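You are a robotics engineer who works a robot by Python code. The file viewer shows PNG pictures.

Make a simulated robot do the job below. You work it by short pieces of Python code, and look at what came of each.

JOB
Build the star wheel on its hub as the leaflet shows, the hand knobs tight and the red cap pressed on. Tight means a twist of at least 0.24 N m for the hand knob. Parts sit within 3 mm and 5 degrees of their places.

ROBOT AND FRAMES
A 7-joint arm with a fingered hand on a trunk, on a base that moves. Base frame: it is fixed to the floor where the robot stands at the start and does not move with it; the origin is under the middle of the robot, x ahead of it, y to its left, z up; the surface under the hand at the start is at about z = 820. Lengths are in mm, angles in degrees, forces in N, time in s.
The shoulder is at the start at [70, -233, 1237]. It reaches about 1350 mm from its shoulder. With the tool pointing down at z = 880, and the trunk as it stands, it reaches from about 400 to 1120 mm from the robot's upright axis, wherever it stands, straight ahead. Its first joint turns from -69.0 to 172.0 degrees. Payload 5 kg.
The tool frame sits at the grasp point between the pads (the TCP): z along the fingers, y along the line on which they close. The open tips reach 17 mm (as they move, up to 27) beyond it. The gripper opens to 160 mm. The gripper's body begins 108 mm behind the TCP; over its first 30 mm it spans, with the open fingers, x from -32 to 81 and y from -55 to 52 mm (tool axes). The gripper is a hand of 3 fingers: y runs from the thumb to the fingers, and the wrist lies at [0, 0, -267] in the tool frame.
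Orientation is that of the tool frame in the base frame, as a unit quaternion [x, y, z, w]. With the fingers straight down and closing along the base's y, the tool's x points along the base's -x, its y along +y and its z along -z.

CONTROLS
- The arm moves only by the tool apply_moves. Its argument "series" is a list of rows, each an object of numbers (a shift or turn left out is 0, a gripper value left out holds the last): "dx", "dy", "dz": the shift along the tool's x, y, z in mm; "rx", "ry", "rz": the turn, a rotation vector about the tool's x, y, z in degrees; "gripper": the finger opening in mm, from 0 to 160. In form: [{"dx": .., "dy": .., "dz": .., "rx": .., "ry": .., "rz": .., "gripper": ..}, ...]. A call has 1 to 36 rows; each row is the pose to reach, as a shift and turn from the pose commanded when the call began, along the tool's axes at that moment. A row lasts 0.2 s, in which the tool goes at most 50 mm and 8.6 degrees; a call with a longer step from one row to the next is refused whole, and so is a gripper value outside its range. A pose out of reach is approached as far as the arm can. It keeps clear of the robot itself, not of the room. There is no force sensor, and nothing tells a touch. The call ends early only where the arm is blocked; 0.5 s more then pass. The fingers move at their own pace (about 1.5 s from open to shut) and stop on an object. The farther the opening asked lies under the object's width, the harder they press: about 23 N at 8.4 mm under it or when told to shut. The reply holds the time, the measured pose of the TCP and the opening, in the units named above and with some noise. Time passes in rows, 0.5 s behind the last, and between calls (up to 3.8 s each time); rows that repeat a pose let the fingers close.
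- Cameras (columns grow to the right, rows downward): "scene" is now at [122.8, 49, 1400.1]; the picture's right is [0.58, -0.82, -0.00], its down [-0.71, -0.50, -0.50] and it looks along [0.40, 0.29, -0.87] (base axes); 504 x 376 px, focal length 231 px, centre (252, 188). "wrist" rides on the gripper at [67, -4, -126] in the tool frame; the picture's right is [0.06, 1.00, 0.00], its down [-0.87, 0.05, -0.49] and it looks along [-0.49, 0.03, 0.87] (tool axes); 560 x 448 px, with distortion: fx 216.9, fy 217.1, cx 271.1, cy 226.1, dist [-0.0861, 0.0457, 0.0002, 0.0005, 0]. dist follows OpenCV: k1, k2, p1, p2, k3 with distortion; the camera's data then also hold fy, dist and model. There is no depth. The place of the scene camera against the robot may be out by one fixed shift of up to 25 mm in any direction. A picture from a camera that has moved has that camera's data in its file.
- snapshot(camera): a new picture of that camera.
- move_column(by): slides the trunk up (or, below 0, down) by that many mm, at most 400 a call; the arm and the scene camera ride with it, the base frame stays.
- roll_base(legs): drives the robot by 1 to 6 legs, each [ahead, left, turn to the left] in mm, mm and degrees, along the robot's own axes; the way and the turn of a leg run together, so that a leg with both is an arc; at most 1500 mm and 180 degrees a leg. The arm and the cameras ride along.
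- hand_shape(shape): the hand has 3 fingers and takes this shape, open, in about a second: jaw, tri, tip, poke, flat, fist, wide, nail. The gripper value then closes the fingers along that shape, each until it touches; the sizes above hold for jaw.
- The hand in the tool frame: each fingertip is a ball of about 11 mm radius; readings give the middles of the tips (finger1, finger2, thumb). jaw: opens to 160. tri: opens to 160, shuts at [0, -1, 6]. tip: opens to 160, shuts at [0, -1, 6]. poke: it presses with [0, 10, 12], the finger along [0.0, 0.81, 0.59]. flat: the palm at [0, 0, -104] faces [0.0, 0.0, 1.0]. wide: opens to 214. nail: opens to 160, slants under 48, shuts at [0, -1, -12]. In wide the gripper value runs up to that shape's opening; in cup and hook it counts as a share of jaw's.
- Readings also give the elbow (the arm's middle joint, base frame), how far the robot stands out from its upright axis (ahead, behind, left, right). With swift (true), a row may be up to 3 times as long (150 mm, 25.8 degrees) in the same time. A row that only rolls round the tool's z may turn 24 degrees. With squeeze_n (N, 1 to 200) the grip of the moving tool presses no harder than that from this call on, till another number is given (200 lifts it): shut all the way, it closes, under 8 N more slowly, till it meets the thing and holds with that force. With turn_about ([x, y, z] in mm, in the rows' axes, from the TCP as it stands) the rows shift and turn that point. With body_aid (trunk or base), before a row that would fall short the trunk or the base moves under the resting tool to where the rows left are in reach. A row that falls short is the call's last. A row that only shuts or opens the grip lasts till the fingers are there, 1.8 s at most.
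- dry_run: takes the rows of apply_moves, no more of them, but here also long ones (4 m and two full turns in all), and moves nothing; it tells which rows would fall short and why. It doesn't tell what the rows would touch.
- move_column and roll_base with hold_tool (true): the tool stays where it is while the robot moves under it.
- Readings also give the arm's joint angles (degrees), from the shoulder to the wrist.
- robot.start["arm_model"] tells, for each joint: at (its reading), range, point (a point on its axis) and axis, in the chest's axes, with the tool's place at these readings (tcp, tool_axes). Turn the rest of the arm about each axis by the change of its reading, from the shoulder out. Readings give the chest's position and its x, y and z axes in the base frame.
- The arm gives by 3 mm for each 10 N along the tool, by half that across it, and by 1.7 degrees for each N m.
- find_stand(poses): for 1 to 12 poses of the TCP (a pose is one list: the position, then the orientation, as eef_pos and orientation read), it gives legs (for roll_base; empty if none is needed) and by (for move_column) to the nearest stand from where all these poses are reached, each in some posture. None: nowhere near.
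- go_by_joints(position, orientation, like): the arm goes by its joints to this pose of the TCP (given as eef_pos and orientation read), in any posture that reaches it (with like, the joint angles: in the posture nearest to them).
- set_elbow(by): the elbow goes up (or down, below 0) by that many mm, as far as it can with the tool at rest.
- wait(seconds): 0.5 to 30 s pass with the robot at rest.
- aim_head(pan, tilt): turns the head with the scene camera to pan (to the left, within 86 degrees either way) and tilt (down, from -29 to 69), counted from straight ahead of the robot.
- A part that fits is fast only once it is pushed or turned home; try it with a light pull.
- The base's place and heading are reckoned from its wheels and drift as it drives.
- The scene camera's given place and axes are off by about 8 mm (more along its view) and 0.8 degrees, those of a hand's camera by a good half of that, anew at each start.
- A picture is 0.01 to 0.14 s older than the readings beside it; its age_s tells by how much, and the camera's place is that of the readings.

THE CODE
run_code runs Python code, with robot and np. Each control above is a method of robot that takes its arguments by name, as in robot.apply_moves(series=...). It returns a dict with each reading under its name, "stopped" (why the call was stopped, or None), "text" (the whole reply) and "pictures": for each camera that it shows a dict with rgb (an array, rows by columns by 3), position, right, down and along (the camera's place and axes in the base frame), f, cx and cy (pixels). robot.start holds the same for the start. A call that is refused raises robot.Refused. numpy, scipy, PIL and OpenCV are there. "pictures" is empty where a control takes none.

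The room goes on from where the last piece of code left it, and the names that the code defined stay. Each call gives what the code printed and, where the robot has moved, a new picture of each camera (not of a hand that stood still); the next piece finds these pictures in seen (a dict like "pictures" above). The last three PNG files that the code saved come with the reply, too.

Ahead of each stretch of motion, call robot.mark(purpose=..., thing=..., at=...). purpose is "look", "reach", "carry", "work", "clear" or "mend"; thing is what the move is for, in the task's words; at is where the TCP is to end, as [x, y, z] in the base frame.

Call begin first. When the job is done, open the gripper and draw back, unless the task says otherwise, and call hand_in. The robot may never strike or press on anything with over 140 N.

Request:
begin()

```text
The code runs in /workdir/runs/start0.
clock: 0.0
eef_pos: [293.6, 381.3, 1262.8]
orientation: [0.0, 1.0, 0.0, -0.001]
gripper_width: 159.9
shape: jaw
fingertips: [[14.4, 89.9, 7.1], [-14.3, 89.4, 7.2], [0.5, -92.7, 5.1]]
joint angles: [134.2, -17.3, -71.9, 99.3, -83.7, 41.3, 126.0]
elbow: [438.9, -31.8, 1612.0]
trunk travel left (down, up): [-627.0, 313.0]
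robot x, y, heading: [-1.4, -2.0, -0.0]
stands out: [545.0, 280.0, 483.0, 319.0]
chest position: [2.6, -0.3, 1237.3]
chest axes: [[1.0, 0.0, -0.0029], [0.0, 1.0, -0.0003], [0.0029, 0.0003, 1.0]]
head pan, tilt: [35.3, 60.1]
at 0 s; pictures: scene, wrist
```

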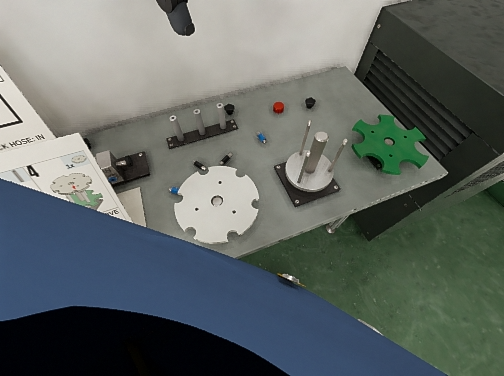

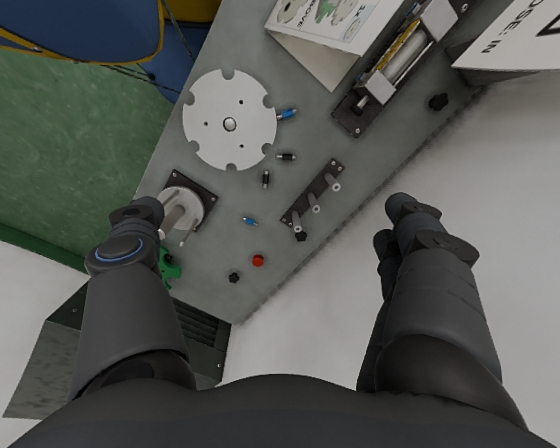

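```python
import cv2, json
from PIL import Image
print({k:v for k,v in robot.start.items() if k not in('pictures',)})
P=robot.start['pictures']
for k,v in P.items():
    print(k,{a:b for a,b in v.items() if a!='rgb'})
def save(img,name,s=3,crop=None):
    a=img if crop is None else img[crop[1]:crop[3],crop[0]:crop[2]]
    a=cv2.resize(a,None,fx=s,fy=s,interpolation=cv2.INTER_CUBIC)
    Image.fromarray(a).save(name)
save(P['scene']['rgb'],'s0.png',3)
save(P['wrist']['rgb'],'w0.png',3)
```

```text
{'stopped': None, 'text': 'clock: 0.0\neef_pos: [293.6, 381.3, 1262.8]\norientation: [0.0, 1.0, 0.0, -0.001]\ngripper_width: 159.9\nshape: jaw\nfingertips: [[14.4, 89.9, 7.1], [-14.3, 89.4, 7.2], [0.5, -92.7, 5.1]]\njoint angles: [134.2, -17.3, -71.9, 99.3, -83.7, 41.3, 126.0]\nelbow: [438.9, -31.8, 1612.0]\ntrunk travel left (down, up): [-627.0, 313.0]\nrobot x, y, heading: [-1.4, -2.0, -0.0]\nstands out: [545.0, 280.0, 483.0, 319.0]\nchest position: [2.6, -0.3, 1237.3]\nchest axes: [[1.0, 0.0, -0.0029], [0.0, 1.0, -0.0003], [0.0029, 0.0003, 1.0]]\nhead pan, tilt: [35.3, 60.1]', 'clock': 0.0, 'eef_pos': [293.6, 381.3, 1262.8], 'orientation': [0.0, 1.0, 0.0, -0.001], 'gripper_width': 159.9, 'shape': 'jaw', 'fingertips': [[14.4, 89.9, 7.1], [-14.3, 89.4, 7.2], [0.5, -92.7, 5.1]], 'joint angles': [134.2, -17.3, -71.9, 99.3, -83.7, 41.3, 126.0], 'elbow': [438.9, -31.8, 1612.0], 'trunk travel left (down, up)': [-627.0, 313.0], 'robot x, y, heading': [-1.4, -2.0, -0.0], 'stands out': [545.0, 280.0, 483.0, 319.0], 'chest position': [2.6, -0.3, 1237.3], 'chest axes': [[1.0, 0.0, -0.0029], [0.0, 1.0, -0.0003], [0.0029, 0.0003, 1.0]], 'head pan, tilt': [35.3, 60.1], 'arm_model': {'at': [134.24, -17.33, -71.93, 99.34, -83.67, 41.31, 125.97], 'range': [[-66.0, 170.0], [-23.0, 147.0], [-147.0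, 147.0], [2.0, 144.0], [-84.0, 84.0], [-115.0, 115.0], [-172.0, 172.0]], 'point': [[66.4, -145.6, 0.7], [66.4, -233.5, 0.7], [181.3, -183.4, 113.2], [433.6, -32.1, 376.7], [233.9, 343.9, 365.6], [284.6, 380.4, 295.1], [284.8, 380.4, 240.1]], 'axis': [[0.0, -1.0, -0.0003], [0.6997, 0.0002, -0.7144], [0.682, 0.2977, 0.668], [-0.5992, -0.2963, 0.7438], [0.6049, 0.4411, 0.663], [-0.5873, 0.8094, -0.0025], [0.0046, 0.0002, -1.0]], 'slides': [False, False, False, False, False, False, False], 'tcp': [285.8, 380.5, 28.4], 'tool_axes': [[-1.0, 0.0001, -0.0046], [0.0001, 1.0, 0.0002], [0.0046, 0.0002, -1.0]]}}
scene {'position': array([ 122.8,   49. , 1400.1]), 'right': array([ 0.5783, -0.8158, -0.0015]), 'down': array([-0.7086, -0.5014, -0.4964]), 'along': array([ 0.4042,  0.2881, -0.8681]), 'f': 231.0, 'cx': 252.0, 'cy': 188.0, 'age_s': 0.095}
wrist {'position': array([ 226.3,  375.9, 1389.2]), 'right': array([-0.0618,  0.9981, -0.001 ]), 'down': array([0.8702, 0.0543, 0.4897]), 'along': array([ 0.4888,  0.0294, -0.8719]), 'f': 216.9, 'cx': 271.1, 'cy': 226.1, 'fy': 217.1, 'dist': array([-0.0861,  0.0457,  0.0002,  0.0005,  0.    ]), 'model': 'radial', 'age_s': 0.093}
at 0 s; pictures: s0.png, w0.png
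```

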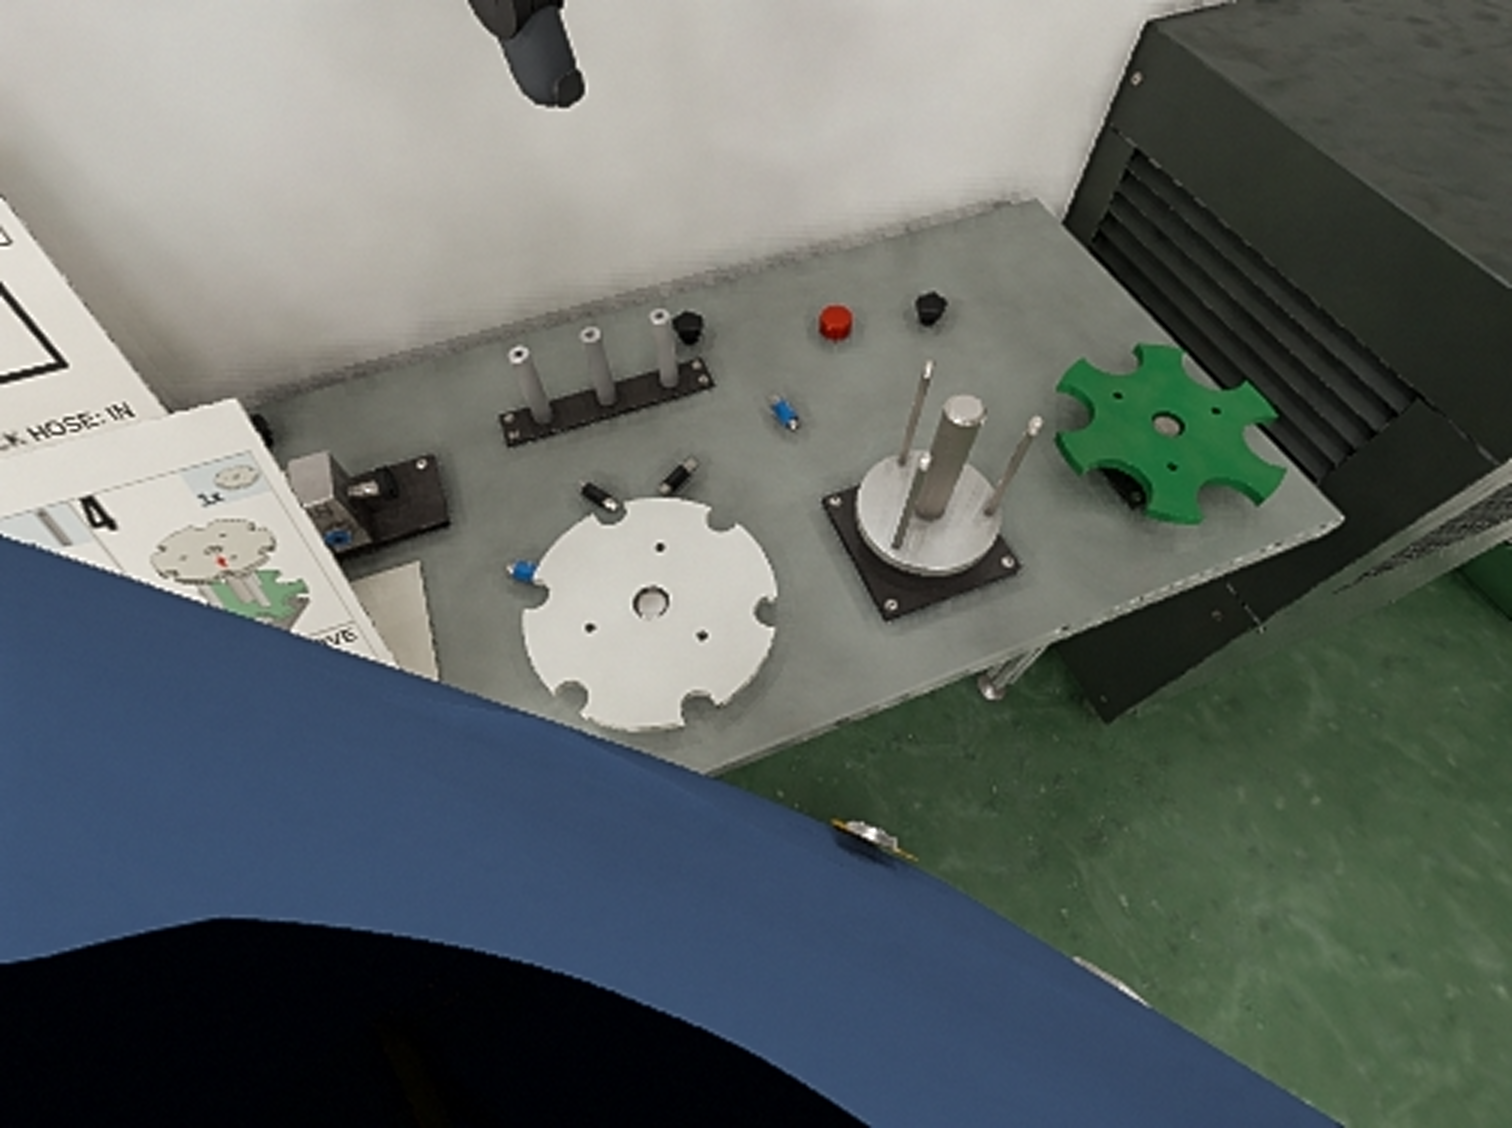

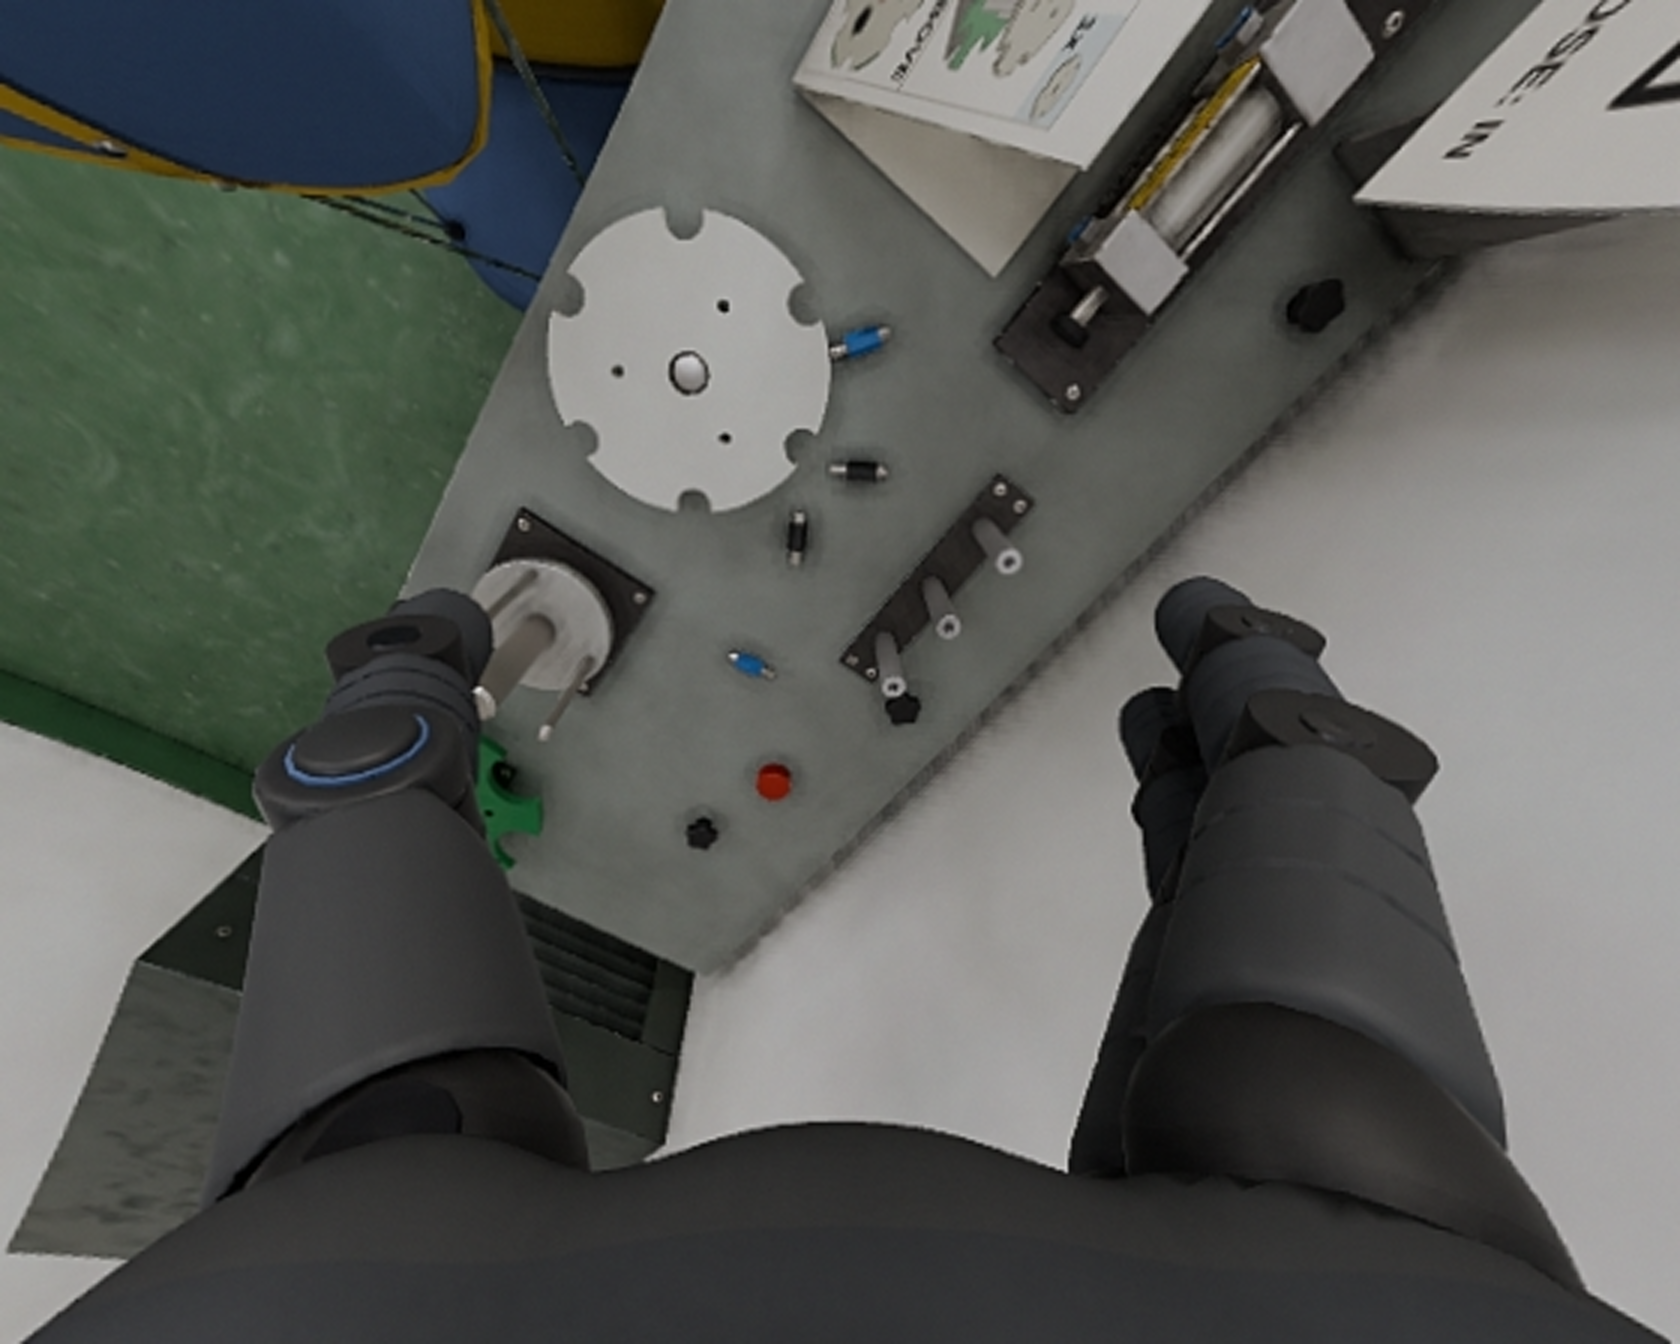

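```python
from scipy.spatial.transform import Rotation as Rot
def ray(c,u,v):
    if 'dist' in c and c.get('dist') is not None:
        K=np.array([[c['f'],0,c['cx']],[0,c.get('fy',c['f']),c['cy']],[0,0,1]])
        p=cv2.undistortPointsIter(np.array([[[u,v]]],float),K,np.array(c['dist'],float),None,None,(3,50,1e-9))[0,0]
    else: p=[(u-c['cx'])/c['f'],(v-c['cy'])/c['f']]
    d=np.array(c['along'])+p[0]*np.array(c['right'])+p[1]*np.array(c['down'])
    return np.array(c['position'],float),d/np.linalg.norm(d)
def onz(c,u,v,z):
    o,d=ray(c,u,v); return o+d*(z-o[2])/d[2]
def proj(c,X):
    X=np.atleast_2d(np.array(X,float))-c['position']
    x=X@c['right'];y=X@c['down'];z=X@c['along']
    x=x/z;y=y/z
    if 'dist' in c and c.get('dist') is not None:
        k1,k2,p1,p2,k3=c['dist'];r=x*x+y*y;g=1+k1*r+k2*r*r+k3*r**3
        x,y=x*g+2*p1*x*y+p2*(r+2*x*x),y*g+p1*(r+2*y*y)+2*p2*x*y
    return np.stack([c['cx']+c['f']*x,c['cy']+c.get('fy',c['f'])*y],1)
def tri(obs):
    A=np.zeros((3,3));b=np.zeros(3)
    for c,u,v in obs:
        o,d=ray(c,u,v);M=np.eye(3)-np.outer(d,d);A+=M;b+=M@o
    X=np.linalg.solve(A,b)
    return X,[np.round(proj(c,X)[0]-[u,v],1) for c,u,v in obs]
np.set_printoptions(precision=1,suppress=True)
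S0,W0=P['scene'],P['wrist']
def t3(p): return ((p[0]+.5)/3-.5,(p[1]+.5)/3-.5)
for n,a,b in [('whitec',(651,602),(689,372)),('cap',(836,318),(774,783)),('knob1',(931,305),(702,834)),('sp1',(518,354),(1009,561)),('sp3',(659,317),(893,686)),('leafcorner',(237,398),(1086,168)),('leafbase',(420,562),(996,275)),('basescrew',(835,501),(640,597))]:
    print(n,tri([(S0,*t3(a)),(W0,*t3(b))]))
robot.mark(purpose='look',thing='leaflet',at=[293.6,381.3,1262.8])
r=robot.aim_head(pan=80,tilt=45)
print(r['text'])
S1=r['pictures']['scene'] if r['pictures'] else robot.snapshot(camera='scene')['pictures']['scene']
save(S1['rgb'],'s1.png',3)
```

```text
whitec (array([275.7, 281. , 871.1]), [array([-4. ,  2.6]), array([-1.9,  5.3])])
cap (array([686.8, 353.2, 837.4]), [array([-3.7,  3.9]), array([-2. ,  5.1])])
knob1 (array([766. , 272.7, 839.2]), [array([-3.8,  4.2]), array([-2. ,  5.1])])
sp1 (array([386.6, 525.6, 929.4]), [array([-3.7,  2.3]), array([-2.6,  4.9])])
sp3 (array([506.3, 453.7, 920.6]), [array([-3.5,  3.2]), array([-2.2,  5.1])])
leafcorner (array([ 174.8,  469.7, 1095.6]), [array([-4.3,  0.8]), array([-3.9,  6.7])])
leafbase (array([195.7, 503.7, 834. ]), [array([-3.9,  1.5]), array([-2.7,  4.9])])
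basescrew (array([478.4, 220.8, 828. ]), [array([-3.8,  3.2]), array([-2. ,  4.8])])
clock: 1.5
eef_pos: [294.1, 381.1, 1262.9]
orientation: [0.0, 1.0, 0.0, -0.001]
gripper_width: 159.9
shape: jaw
fingertips: [[14.4, 89.9, 7.1], [-14.3, 89.4, 7.2], [0.5, -92.7, 5.1]]
joint angles: [134.2, -17.3, -72.0, 99.3, -83.7, 41.3, 125.9]
elbow: [439.1, -33.0, 1610.9]
trunk travel left (down, up): [-627.0, 313.0]
robot x, y, heading: [-1.4, -2.0, -0.0]
stands out: [545.0, 280.0, 483.0, 319.0]
chest position: [2.6, -0.3, 1237.3]
chest axes: [[1.0, 0.0, -0.0029], [0.0, 1.0, -0.0003], [0.0029, 0.0003, 1.0]]
head pan, tilt: [80.1, 45.1]
at 2 s; pictures: scene, wrist, s1.png
```

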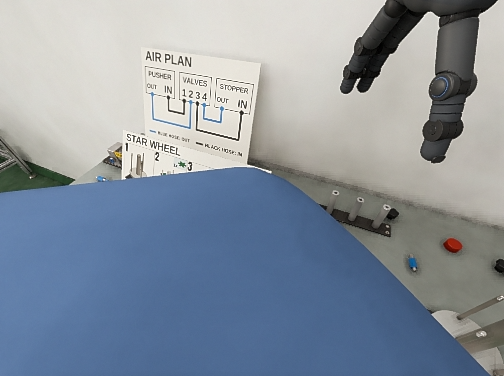

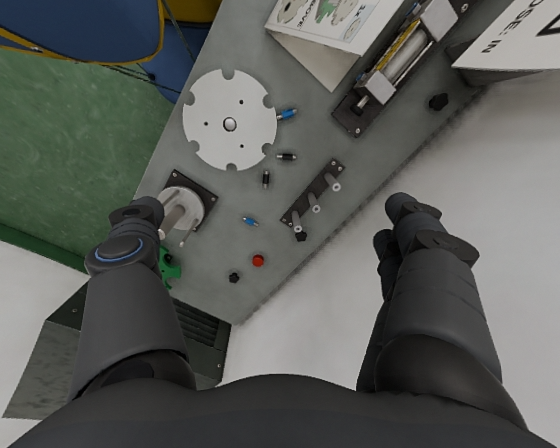

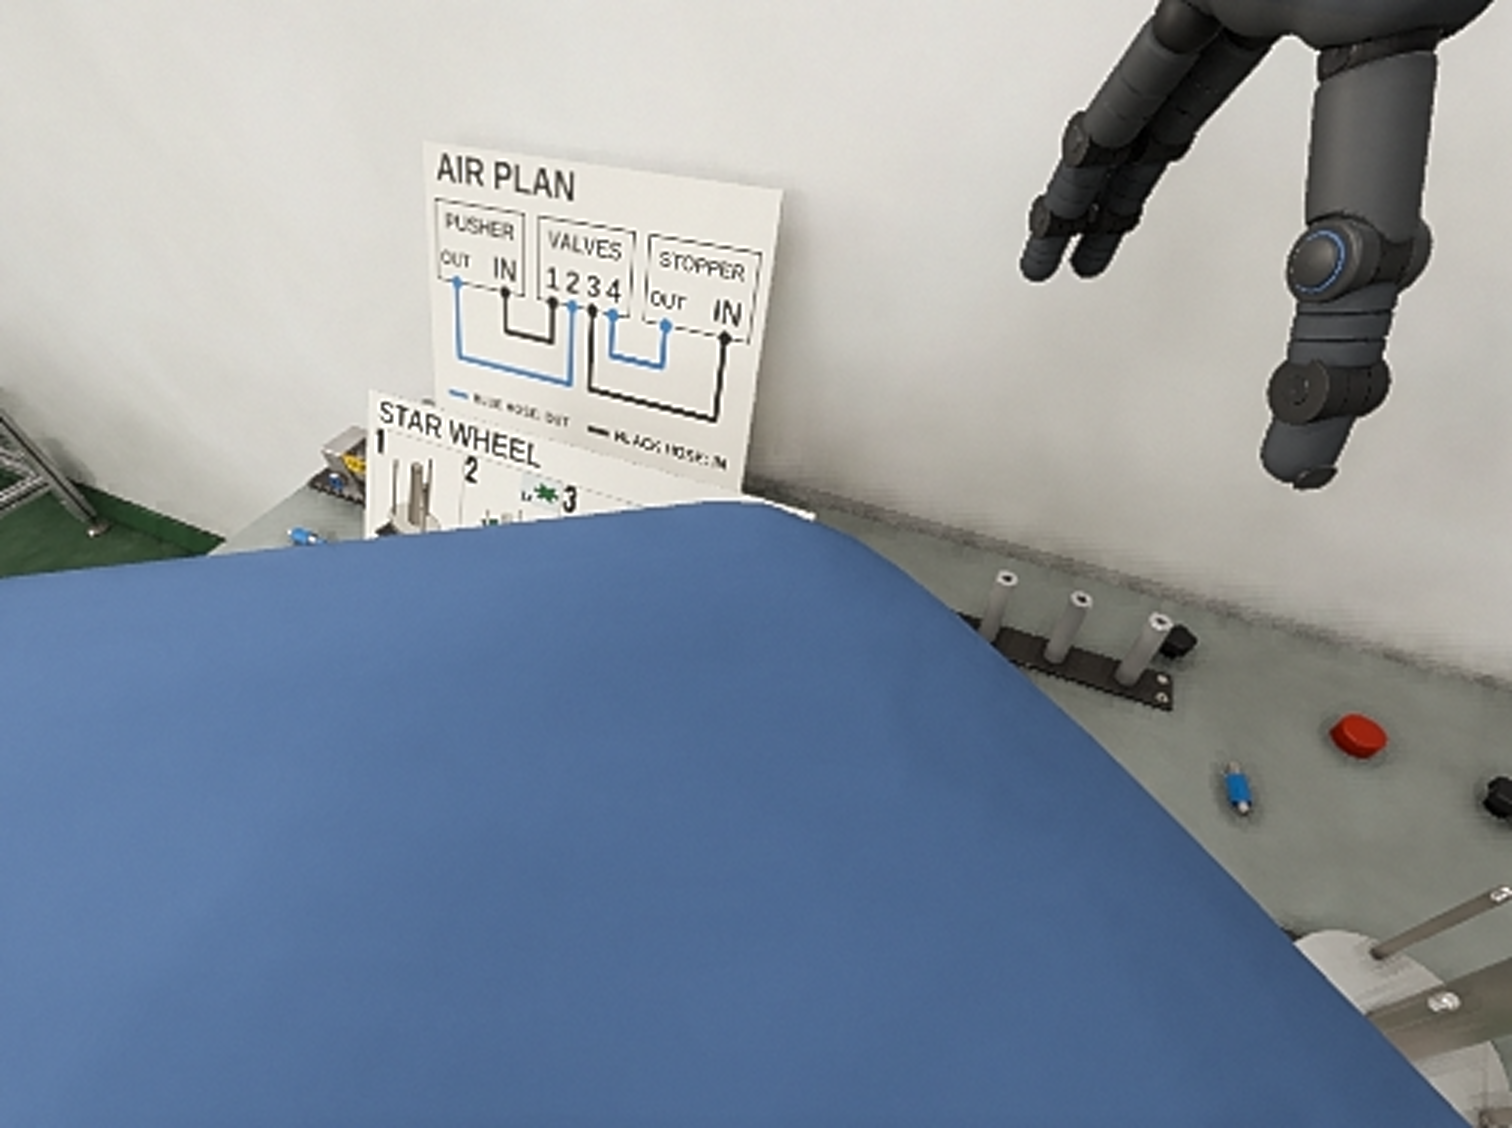

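```python
U=np.array([0.857,-0.515]);N=np.array([0.515,0.857])
def un(p): return np.array([p[:2]@U,p[:2]@N,p[2]])
for n,c,p,z in [('edgeL',S0,(710,775),820),('edgeR',S0,(1343,518),820),('backR',S0,(1035,199),820),('backL',S0,(260,400),820),('edgeW1',W0,(665,0),820),('edgeW2',W0,(400,590),820),('backW',W0,(710,972),820),('backW2',W0,(1445,262),820),('green',S0,(1168,424),870),('hub',S0,(930,510),850),('knob3',W0,(1316,305),840),('leaf front',W0,(795,82),820),('knob2',W0,(903,710),840)]:
    X=onz(c,*t3(p),z);print(n,X,un(X))
print(tri([(S0,*t3((237,398))),(S1,*t3((815,516)))]))
print(robot.start['arm_model'])
print([m for m in dir(robot) if not m.startswith('_')])
```

```text
edgeL [208.4 158.1 820. ] [ 97.2 242.8 820. ]
edgeR [ 776.2 -206.3  820. ] [771.4 223.  820. ]
backR [1089.2  264.8  820. ] [797.1 787.9 820. ]
backL [245.3 817.9 820. ] [-211.   827.3  820. ]
edgeW1 [ 47.9 267.1 820. ] [-96.5 253.6 820. ]
edgeW2 [472.2  -7.7 820. ] [408.6 236.6 820. ]
backW [1014.6  280.3  820. ] [725.1 762.7 820. ]
backW2 [156.2 846.6 820. ] [-302.1  806.   820. ]
green [738.  -15.7 870. ] [640.6 366.7 870. ]
hub [524.1 131.4 850. ] [381.5 382.5 850. ]
knob3 [187.8 751.7 840. ] [-226.2  740.9  840. ]
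leaf front [ 81.2 353.  820. ] [-112.2  344.4  820. ]
knob2 [563.6 484.7 840. ] [233.4 705.7 840. ]
(array([ 184. ,  491.3, 1076.6]), [array([ 0. , -0.1]), array([-0.1,  0.1])])
{'at': [134.24, -17.33, -71.93, 99.34, -83.67, 41.31, 125.97], 'range': [[-66.0, 170.0], [-23.0, 147.0], [-147.0, 147.0], [2.0, 144.0], [-84.0, 84.0], [-115.0, 115.0], [-172.0, 172.0]], 'point': [[66.4, -145.6, 0.7], [66.4, -233.5, 0.7], [181.3, -183.4, 113.2], [433.6, -32.1, 376.7], [233.9, 343.9, 365.6], [284.6, 380.4, 295.1], [284.8, 380.4, 240.1]], 'axis': [[0.0, -1.0, -0.0003], [0.6997, 0.0002, -0.7144], [0.682, 0.2977, 0.668], [-0.5992, -0.2963, 0.7438], [0.6049, 0.4411, 0.663], [-0.5873, 0.8094, -0.0025], [0.0046, 0.0002, -1.0]], 'slides': [False, False, False, False, False, False, False], 'tcp': [285.8, 380.5, 28.4], 'tool_axes': [[-1.0, 0.0001, -0.0046], [0.0001, 1.0, 0.0002], [0.0046, 0.0002, -1.0]]}
['Refused', 'start']
at 2 s; pictures: none, as the robot has not moved
```

```python
from scipy.optimize import least_squares
AM=robot.start['arm_model']
AT=np.array(AM['at']);RNG=np.array(AM['range']);PT=np.array(AM['point']);AX=np.array(AM['axis']);AX/=np.linalg.norm(AX,axis=1)[:,None]
T0=np.array(AM['tcp']);R0=np.array(AM['tool_axes']).T
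def fk(q):
    R=np.eye(3);t=np.zeros(3);pts=[]
    for i in range(7):
        Ri=Rot.from_rotvec(AX[i]*np.radians(q[i]-AT[i])).as_matrix()
        pts.append(R@PT[i]+t)
        t=t+R@(PT[i]-Ri@PT[i]);R=R@Ri
    return R@T0+t,R@R0,pts
def Rdown(yaw): # yaw 0: tool x = -X, y=+Y
    return Rot.from_euler('z',yaw,degrees=True).as_matrix()@np.diag([-1.,1,-1])
def ik(p,R,q0,w=0.02):
    mid=RNG.mean(1);half=(RNG[:,1]-RNG[:,0])/2
    def f(q):
        t,Rq,_=fk(q)
        return np.r_[(t-p),np.degrees(Rot.from_matrix(Rq@R.T).as_rotvec())*5,w*(q-q0)*0.5,1.0*((q-mid)/half)**4]
    s=least_squares(f,np.clip(q0,RNG[:,0]+.1,RNG[:,1]-.1),bounds=(RNG[:,0],RNG[:,1]))
    return s.x,np.linalg.norm(s.fun[:6])
items={'hubhi':(381,382,1050),'hublo':(381,382,870),'green':(640,366,870),'white':(92,381,870),'sp':(60,650,910),'k1':(516,628,835),'k3':(-226,741,835)}
for st in [(100,-130),(100,-200),(200,-200)]:
    print(st)
    for k,(u,n,z) in items.items():
        p=np.array([n-st[1],-(u-st[0]),z-1237.])
        q,e=ik(p,Rdown(0),AT.copy());print('  ',k,q,round(e,1),fk(q)[2][3])
```

```text
(100, -130)
   hubhi [ 137.2   53.1 -122.7  137.9  -74.9   23.1   79.9] 0.0 [ 326.6 -663.9  253.3]
   hublo [ 113.9   54.1 -122.1  137.4  -71.6    0.6   79.5] 0.0 [ 399.1 -669.5  127.3]
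   green [ 129.3   83.5 -133.7  126.3  -84.     0.7   41.2] 0.0 [ 152.7 -788.4   37.7]
   white [ 110.3   17.6 -114.5  130.1  -64.     3.8  109.2] 0.0 [ 583.1 -370.6  176.9]
   sp [ 111.3   11.9 -118.8   93.4  -64.7   19.5   80.5] 0.0 [ 590.9 -317.2  186.9]
   k1 [ 107.9   51.4 -123.    99.1  -69.9    8.1   45.9] 0.0 [ 429.7 -652.4   97.2]
   k3 [  93.4  -23.  -112.7   34.7  -78.2   21.5   59.3] 2.0 [569.7  17.9  17.1]
(100, -200)
   hubhi [ 134.8   49.4 -124.6  128.7  -74.    22.6   73.7] 0.0 [ 356.5 -640.   260.3]
   hublo [ 113.2   51.2 -122.   128.3  -70.7    3.2   73.6] 0.0 [ 420.6 -650.8  131.8]
   green [ 117.8   77.  -123.9  118.2  -81.4    2.3   39.6] 0.0 [ 214.8 -773.6   55.6]
   white [ 110.1   18.5 -115.7  121.9  -64.1    6.7  100.5] 0.0 [ 581.8 -379.9  173.2]
   sp [ 109.8    8.6 -120.8   81.6  -65.3   23.5   72.7] 0.0 [ 599.4 -285.7  173.9]
   k1 [ 106.3   45.3 -123.5   87.9  -68.8   12.2   41.4] 0.0 [ 472.4 -610.9   98.6]
   k3 [  97.6  -23.  -130.6   36.4  -60.8   37.5   68.7] 31.3 [570.9  12.3  44.4]
(200, -200)
   hubhi [ 130.9   39.8 -118.9  128.8  -70.1   23.3   85.2] 0.0 [ 419.8 -567.6  284. ]
   hublo [ 111.6   39.8 -119.7  128.4  -67.9    3.7   85. ] 0.0 [ 493.7 -567.7  150.7]
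   green [ 117.    68.7 -124.8  124.9  -77.     2.6   53.6] 0.0 [ 283.7 -745.4   87.6]
   white [ 109.7    8.1 -113.9  115.2  -63.     9.2  105.1] 0.0 [ 599.2 -278.7  176.5]
   sp [ 108.9   -0.7 -120.4   74.   -65.4   26.5   75.4] 0.0 [ 603.1 -194.1  165.5]
   k1 [ 105.9   39.1 -122.5   91.   -67.6   12.    50.8] 0.0 [ 510.2 -562.8  107.3]
   k3 [  92.8  -23.  -111.8   34.7  -66.1   18.6   63.4] 77.7 [569.7  18.1  12.6]
at 2 s; pictures: none, as the robot has not moved
```

```python
for c,pts in [(S0,[(0,535),(300,635),(600,735),(830,820),(1100,970),(1340,1125)]),(S1,[(0,577),(400,535),(730,502),(860,540),(1000,645),(1250,890),(1470,1120)])]:
    for p in pts:
        o,d=ray(c,*t3(p));print(o,round(np.degrees(np.arctan2(d[1],d[0]))),round(np.degrees(np.arcsin(-d[2]))))
for st in [(0,-140,0),(30,-140,0),(30,-140,-6)]:
    print(st);a=np.radians(st[2])
    for k,(u,n,z) in list(items.items())+[('leafL',(-430,350,850))]:
        p=np.array([n-st[1],-(u-st[0]),z-1237.]);p=Rot.from_euler('z',-a).apply(p)
        q,e=ik(p,Rdown(0),AT.copy());h=p-[100,0,163]
        print('  ',k,q,round(e,1),fk(q)[2][3],'bearing',round(np.degrees(np.arctan2(h[1],h[0]))),'tilt',round(np.degrees(np.arctan2(-h[2],np.hypot(h[0],h[1])))))
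```

```text
[ 122.8   49.  1400.1] 99 35
[ 122.8   49.  1400.1] 94 50
[ 122.8   49.  1400.1] 74 70
[ 122.8   49.  1400.1] 5 79
[ 122.8   49.  1400.1] -56 67
[ 122.8   49.  1400.1] -68 56
[  72.5  105.  1425.3] 138 29
[  72.5  105.  1425.3] 115 37
[  72.5  105.  1425.3] 83 40
[  72.5  105.  1425.3] 69 43
[  72.5  105.  1425.3] 51 48
[  72.5  105.  1425.3] 18 52
[  72.5  105.  1425.3] -2 51
(0, -140, 0)
   hubhi [ 143.5   62.4 -130.9  133.7  -80.8   22.    64.5] 0.0 [ 255.6 -717.9  216. ] bearing -42 tilt 32
   hublo [ 116.5   65.9 -124.2  133.3  -75.8    1.2   64.3] 0.0 [ 306.1 -733.6   97. ] bearing -42 tilt 43
   green [ 141.5   85.8 -147.   114.7  -84.     1.    27.2] 18.9 [ 129.6 -792.    29.3] bearing -58 tilt 35
   white [ 110.8   29.6 -117.   133.9  -65.9    2.3  100.5] 0.0 [ 544.  -481.6  165.4] bearing -12 tilt 51
   sp [ 111.8   20.6 -120.3   96.6  -65.7   17.9   74.4] 0.0 [ 571.7 -400.3  184.1] bearing -5 tilt 35
   k1 [ 108.1   56.1 -123.8   92.1  -71.1    9.4   34.6] 0.0 [ 395.  -682.3   86.8] bearing -38 tilt 34
   k3 [ 100.5  -11.7 -121.9   55.7  -66.5   27.4   70.3] 0.0 [604.1 -88.   81.2] bearing 16 tilt 35
   leafL [  98.7  -23.  -101.4   86.4  -75.6    9.1  109.7] 0.0 [564.   19.9  70.8] bearing 48 tilt 43
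(30, -140, 0)
   hubhi [ 141.4   59.6 -128.5  134.9  -78.8   22.4   69. ] 0.0 [ 277.5 -702.9  228.4] bearing -40 tilt 33
   hublo [ 115.7   62.4 -123.7  134.4  -74.4    1.1   68.7] 0.0 [ 334.8 -716.6  107.2] bearing -40 tilt 44
   green [ 141.9   85.2 -147.   118.4  -84.     1.    31.2] 8.9 [ 132.6 -791.4   34. ] bearing -56 tilt 36
   white [ 110.6   25.9 -116.3  132.7  -65.3    2.8  103. ] 0.0 [ 558.3 -448.8  169.3] bearing -8 tilt 51
   sp [ 111.6   17.9 -119.9   95.4  -65.3   18.5   76.1] 0.0 [ 579.1 -374.9  185. ] bearing -2 tilt 35
   k1 [ 108.    54.6 -123.6   94.   -70.7    9.1   37.8] 0.0 [ 406.3 -673.2   90. ] bearing -36 tilt 34
   k3 [  99.8  -15.3 -122.9   51.1  -67.    29.3   69.7] 0.0 [595.1 -54.5  73. ] bearing 18 tilt 35
   leafL [ 90.3 -23.  -93.8  82.4 -84.    0.8 105.4] 13.3 [568.6  20.6   1.9] bearing 50 tilt 42
(30, -140, -6)
   hubhi [ 136.4   52.2 -124.8  131.9  -75.    22.6   74.2] 0.0 [ 335.6 -658.1  253.8] bearing -33 tilt 33
   hublo [ 113.8   53.9 -122.4  131.5  -71.5    2.2   74. ] 0.0 [ 400.5 -668.5  126.8] bearing -33 tilt 44
   green [ 117.7   77.9 -123.5  117.   -81.9    2.2   37.6] 0.0 [ 207.8 -775.9   51.7] bearing -50 tilt 36
   white [ 110.3   19.6 -115.1  129.5  -64.2    4.   106.5] 0.0 [ 578.3 -389.8  174.9] bearing -1 tilt 51
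   sp [ 111.    10.4 -118.9   91.2  -64.7   20.3   80.1] 0.0 [ 593.6 -302.3  185.3] bearing 4 tilt 35
   k1 [ 106.6   45.8 -123.2   90.6  -68.8   11.3   43.6] 0.0 [ 469.1 -614.    99.9] bearing -29 tilt 35
   k3 [  91.2  -23.  -104.5   35.2  -81.8   13.    59. ] 2.8 [569.2  19.5   3.6] bearing 25 tilt 34
   leafL [ 86.3 -23.  -90.7  85.9 -82.8  -3.7 108.4] 49.3 [567.6  20.7 -31.1] bearing 56 tilt 42
at 2 s; pictures: none, as the robot has not moved
```

```python
robot.mark(purpose='look',thing='leaflet and star wheel parts',at=[-190,316,1263])
r=robot.roll_base(legs=[[-103,-111,56]])
print(r['text'])
r=robot.aim_head(pan=25,tilt=42)
print(r['text'])
S2=robot.snapshot(camera='scene')['pictures']['scene'];W2=robot.snapshot(camera='wrist')['pictures']['wrist']
save(S2['rgb'],'s2.png',3);save(W2['rgb'],'w2.png',3)
```

```text
clock: 4.5
eef_pos: [-192.9, 316.4, 1261.5]
orientation: [-0.47, 0.883, 0.0, -0.001]
gripper_width: 160.0
shape: jaw
fingertips: [[14.8, 90.4, 6.5], [-15.3, 89.7, 6.0], [0.5, -92.7, 5.1]]
joint angles: [134.2, -17.3, -72.0, 99.3, -83.7, 41.3, 125.9]
elbow: [230.8, 205.1, 1614.0]
trunk travel left (down, up): [-627.0, 313.0]
robot x, y, heading: [-37.7, -143.0, 56.1]
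stands out: [546.0, 280.0, 483.0, 319.0]
chest position: [-38.1, -137.5, 1236.8]
chest axes: [[0.5583, 0.8296, -0.0034], [-0.8296, 0.5584, -0.0003], [0.0017, 0.003, 1.0]]
head pan, tilt: [80.1, 45.1]
clock: 6.1
eef_pos: [-192.1, 315.4, 1261.3]
orientation: [-0.47, 0.883, 0.0, 0.0]
gripper_width: 160.0
shape: jaw
fingertips: [[14.8, 90.4, 6.5], [-15.3, 89.7, 6.0], [0.5, -92.7, 5.1]]
joint angles: [134.2, -17.3, -71.9, 99.3, -83.7, 41.3, 126.0]
elbow: [230.8, 205.1, 1614.0]
trunk travel left (down, up): [-627.0, 313.0]
robot x, y, heading: [-37.7, -142.9, 56.0]
stands out: [545.0, 280.0, 483.0, 319.0]
chest position: [-38.4, -137.9, 1236.8]
chest axes: [[0.5589, 0.8292, -0.0029], [-0.8292, 0.5589, -0.0003], [0.0014, 0.0026, 1.0]]
head pan, tilt: [25.1, 42.1]
at 6 s; pictures: scene, wrist, s2.png, w2.png
```

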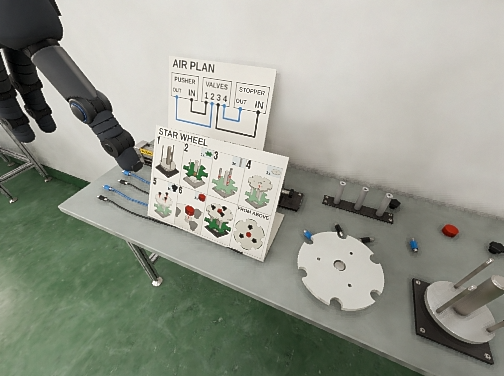

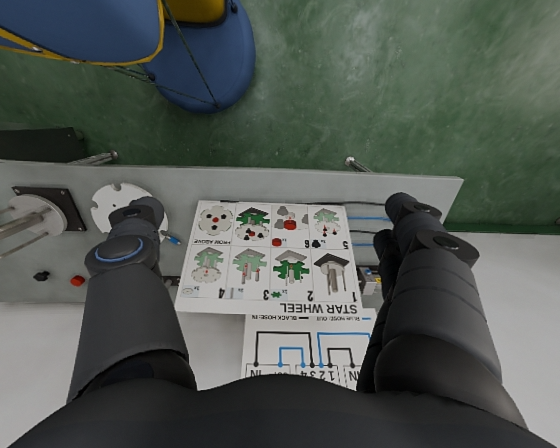

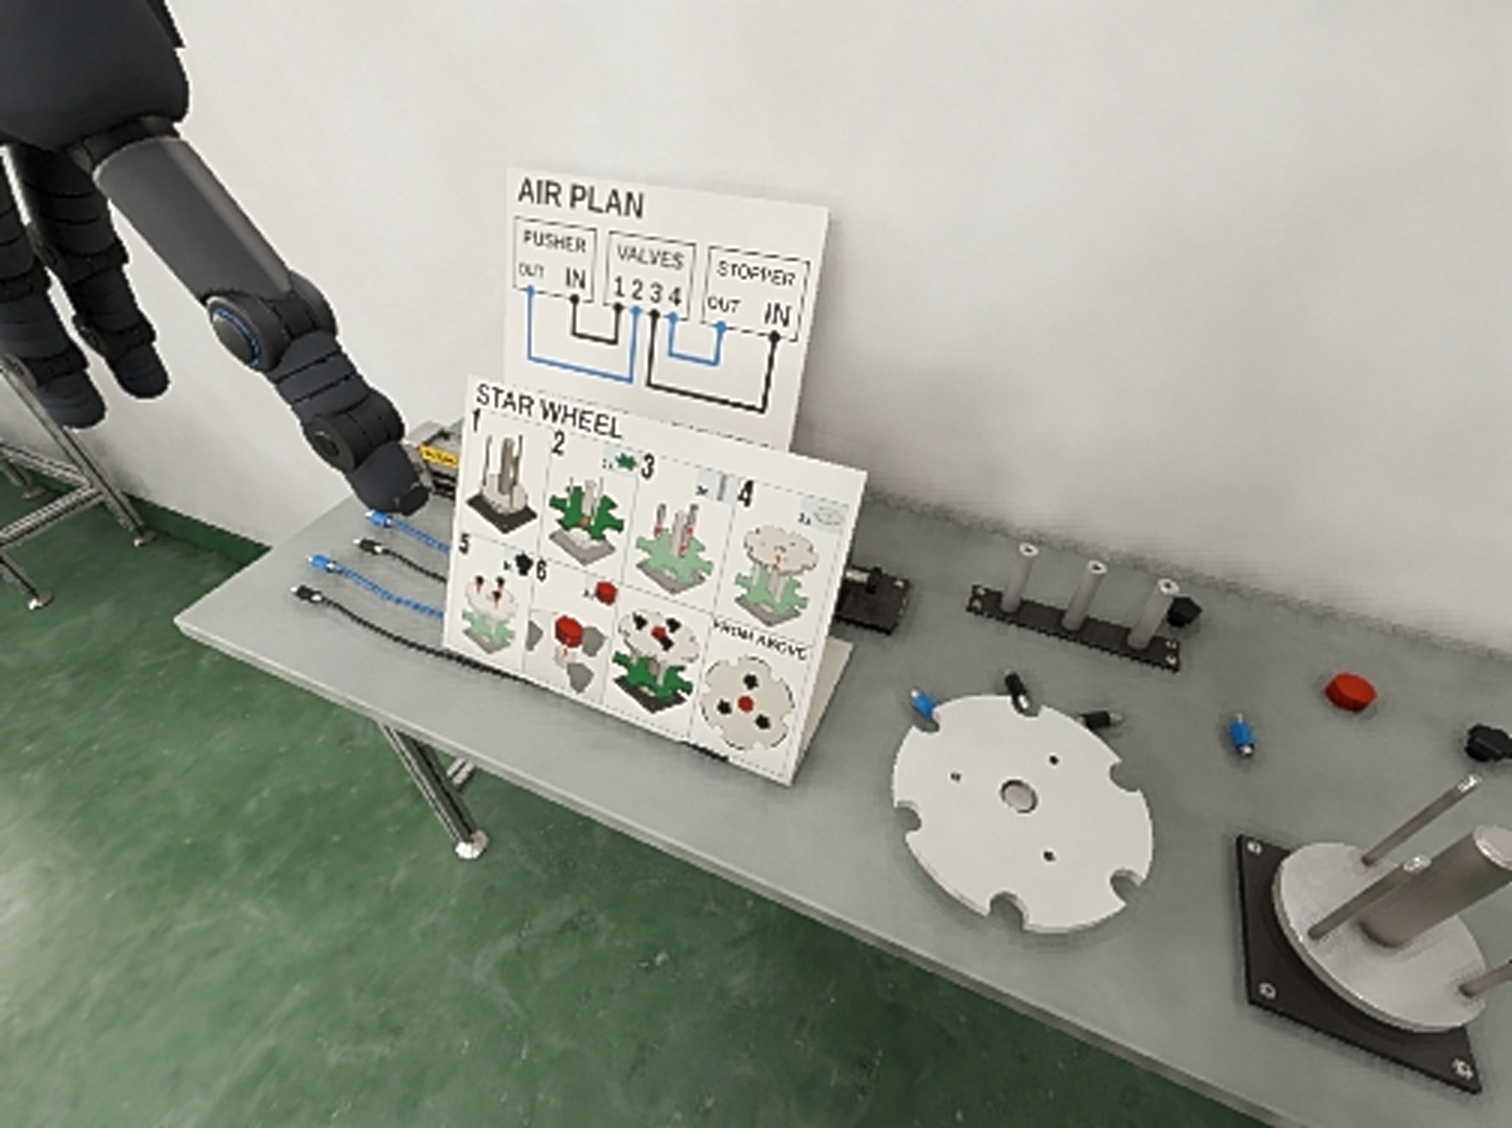

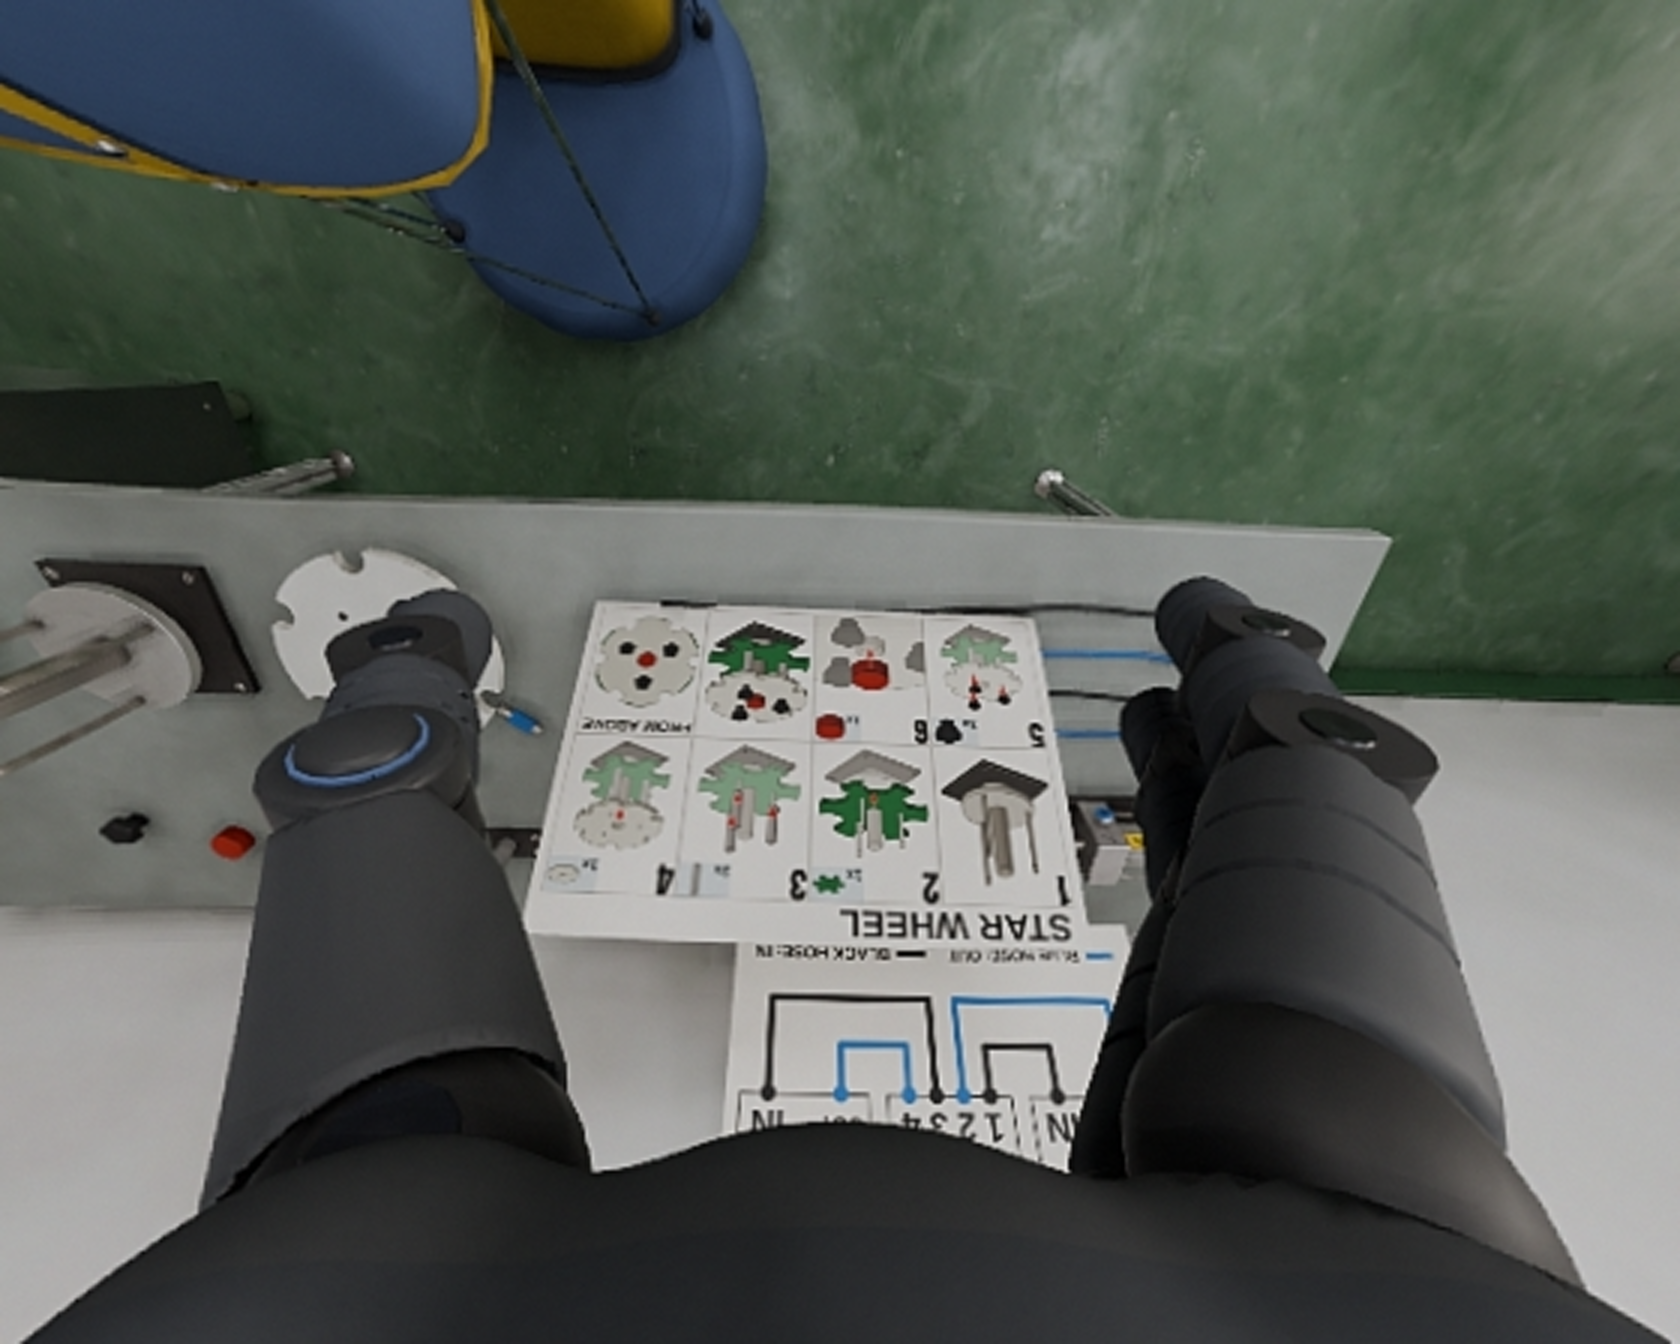

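```python
def snap(cam,n=4):
    L=[robot.snapshot(camera=cam) for i in range(n)]
    cs=[l['pictures'][cam] for l in L]
    c=dict(cs[0]);c['rgb']=np.clip(np.mean([x['rgb'].astype(float) for x in cs],0)+.5,0,255).astype(np.uint8)
    for k in('position','right','down','along'): c[k]=np.mean([x[k] for x in cs],0)
    c['sd']=np.std([x['position'] for x in cs],0)
    c['reply']=L[-1]
    return c
S2=snap('scene',6);W2=snap('wrist',6)
print(W2['sd'],W2['reply']['text'])
def rect(c,q,name,W=1400,H=1050):
    q=np.float32([t3(p) for p in q]);M=cv2.getPerspectiveTransform(q,np.float32([[20,20],[W-20,20],[W-20,H-20],[20,H-20]]))
    Image.fromarray(cv2.warpPerspective(c['rgb'],M,(W,H),flags=cv2.INTER_LANCZOS4)).save(name)
rect(S2,[(470,375),(867,472),(791,785),(443,645)],'l1.png')
rect(W2,[(1087,945),(522,932),(597,600),(1035,618)],'l2.png')
```

```text
[0. 0. 0.] taken
at 6 s; pictures: l1.png, l2.png
```

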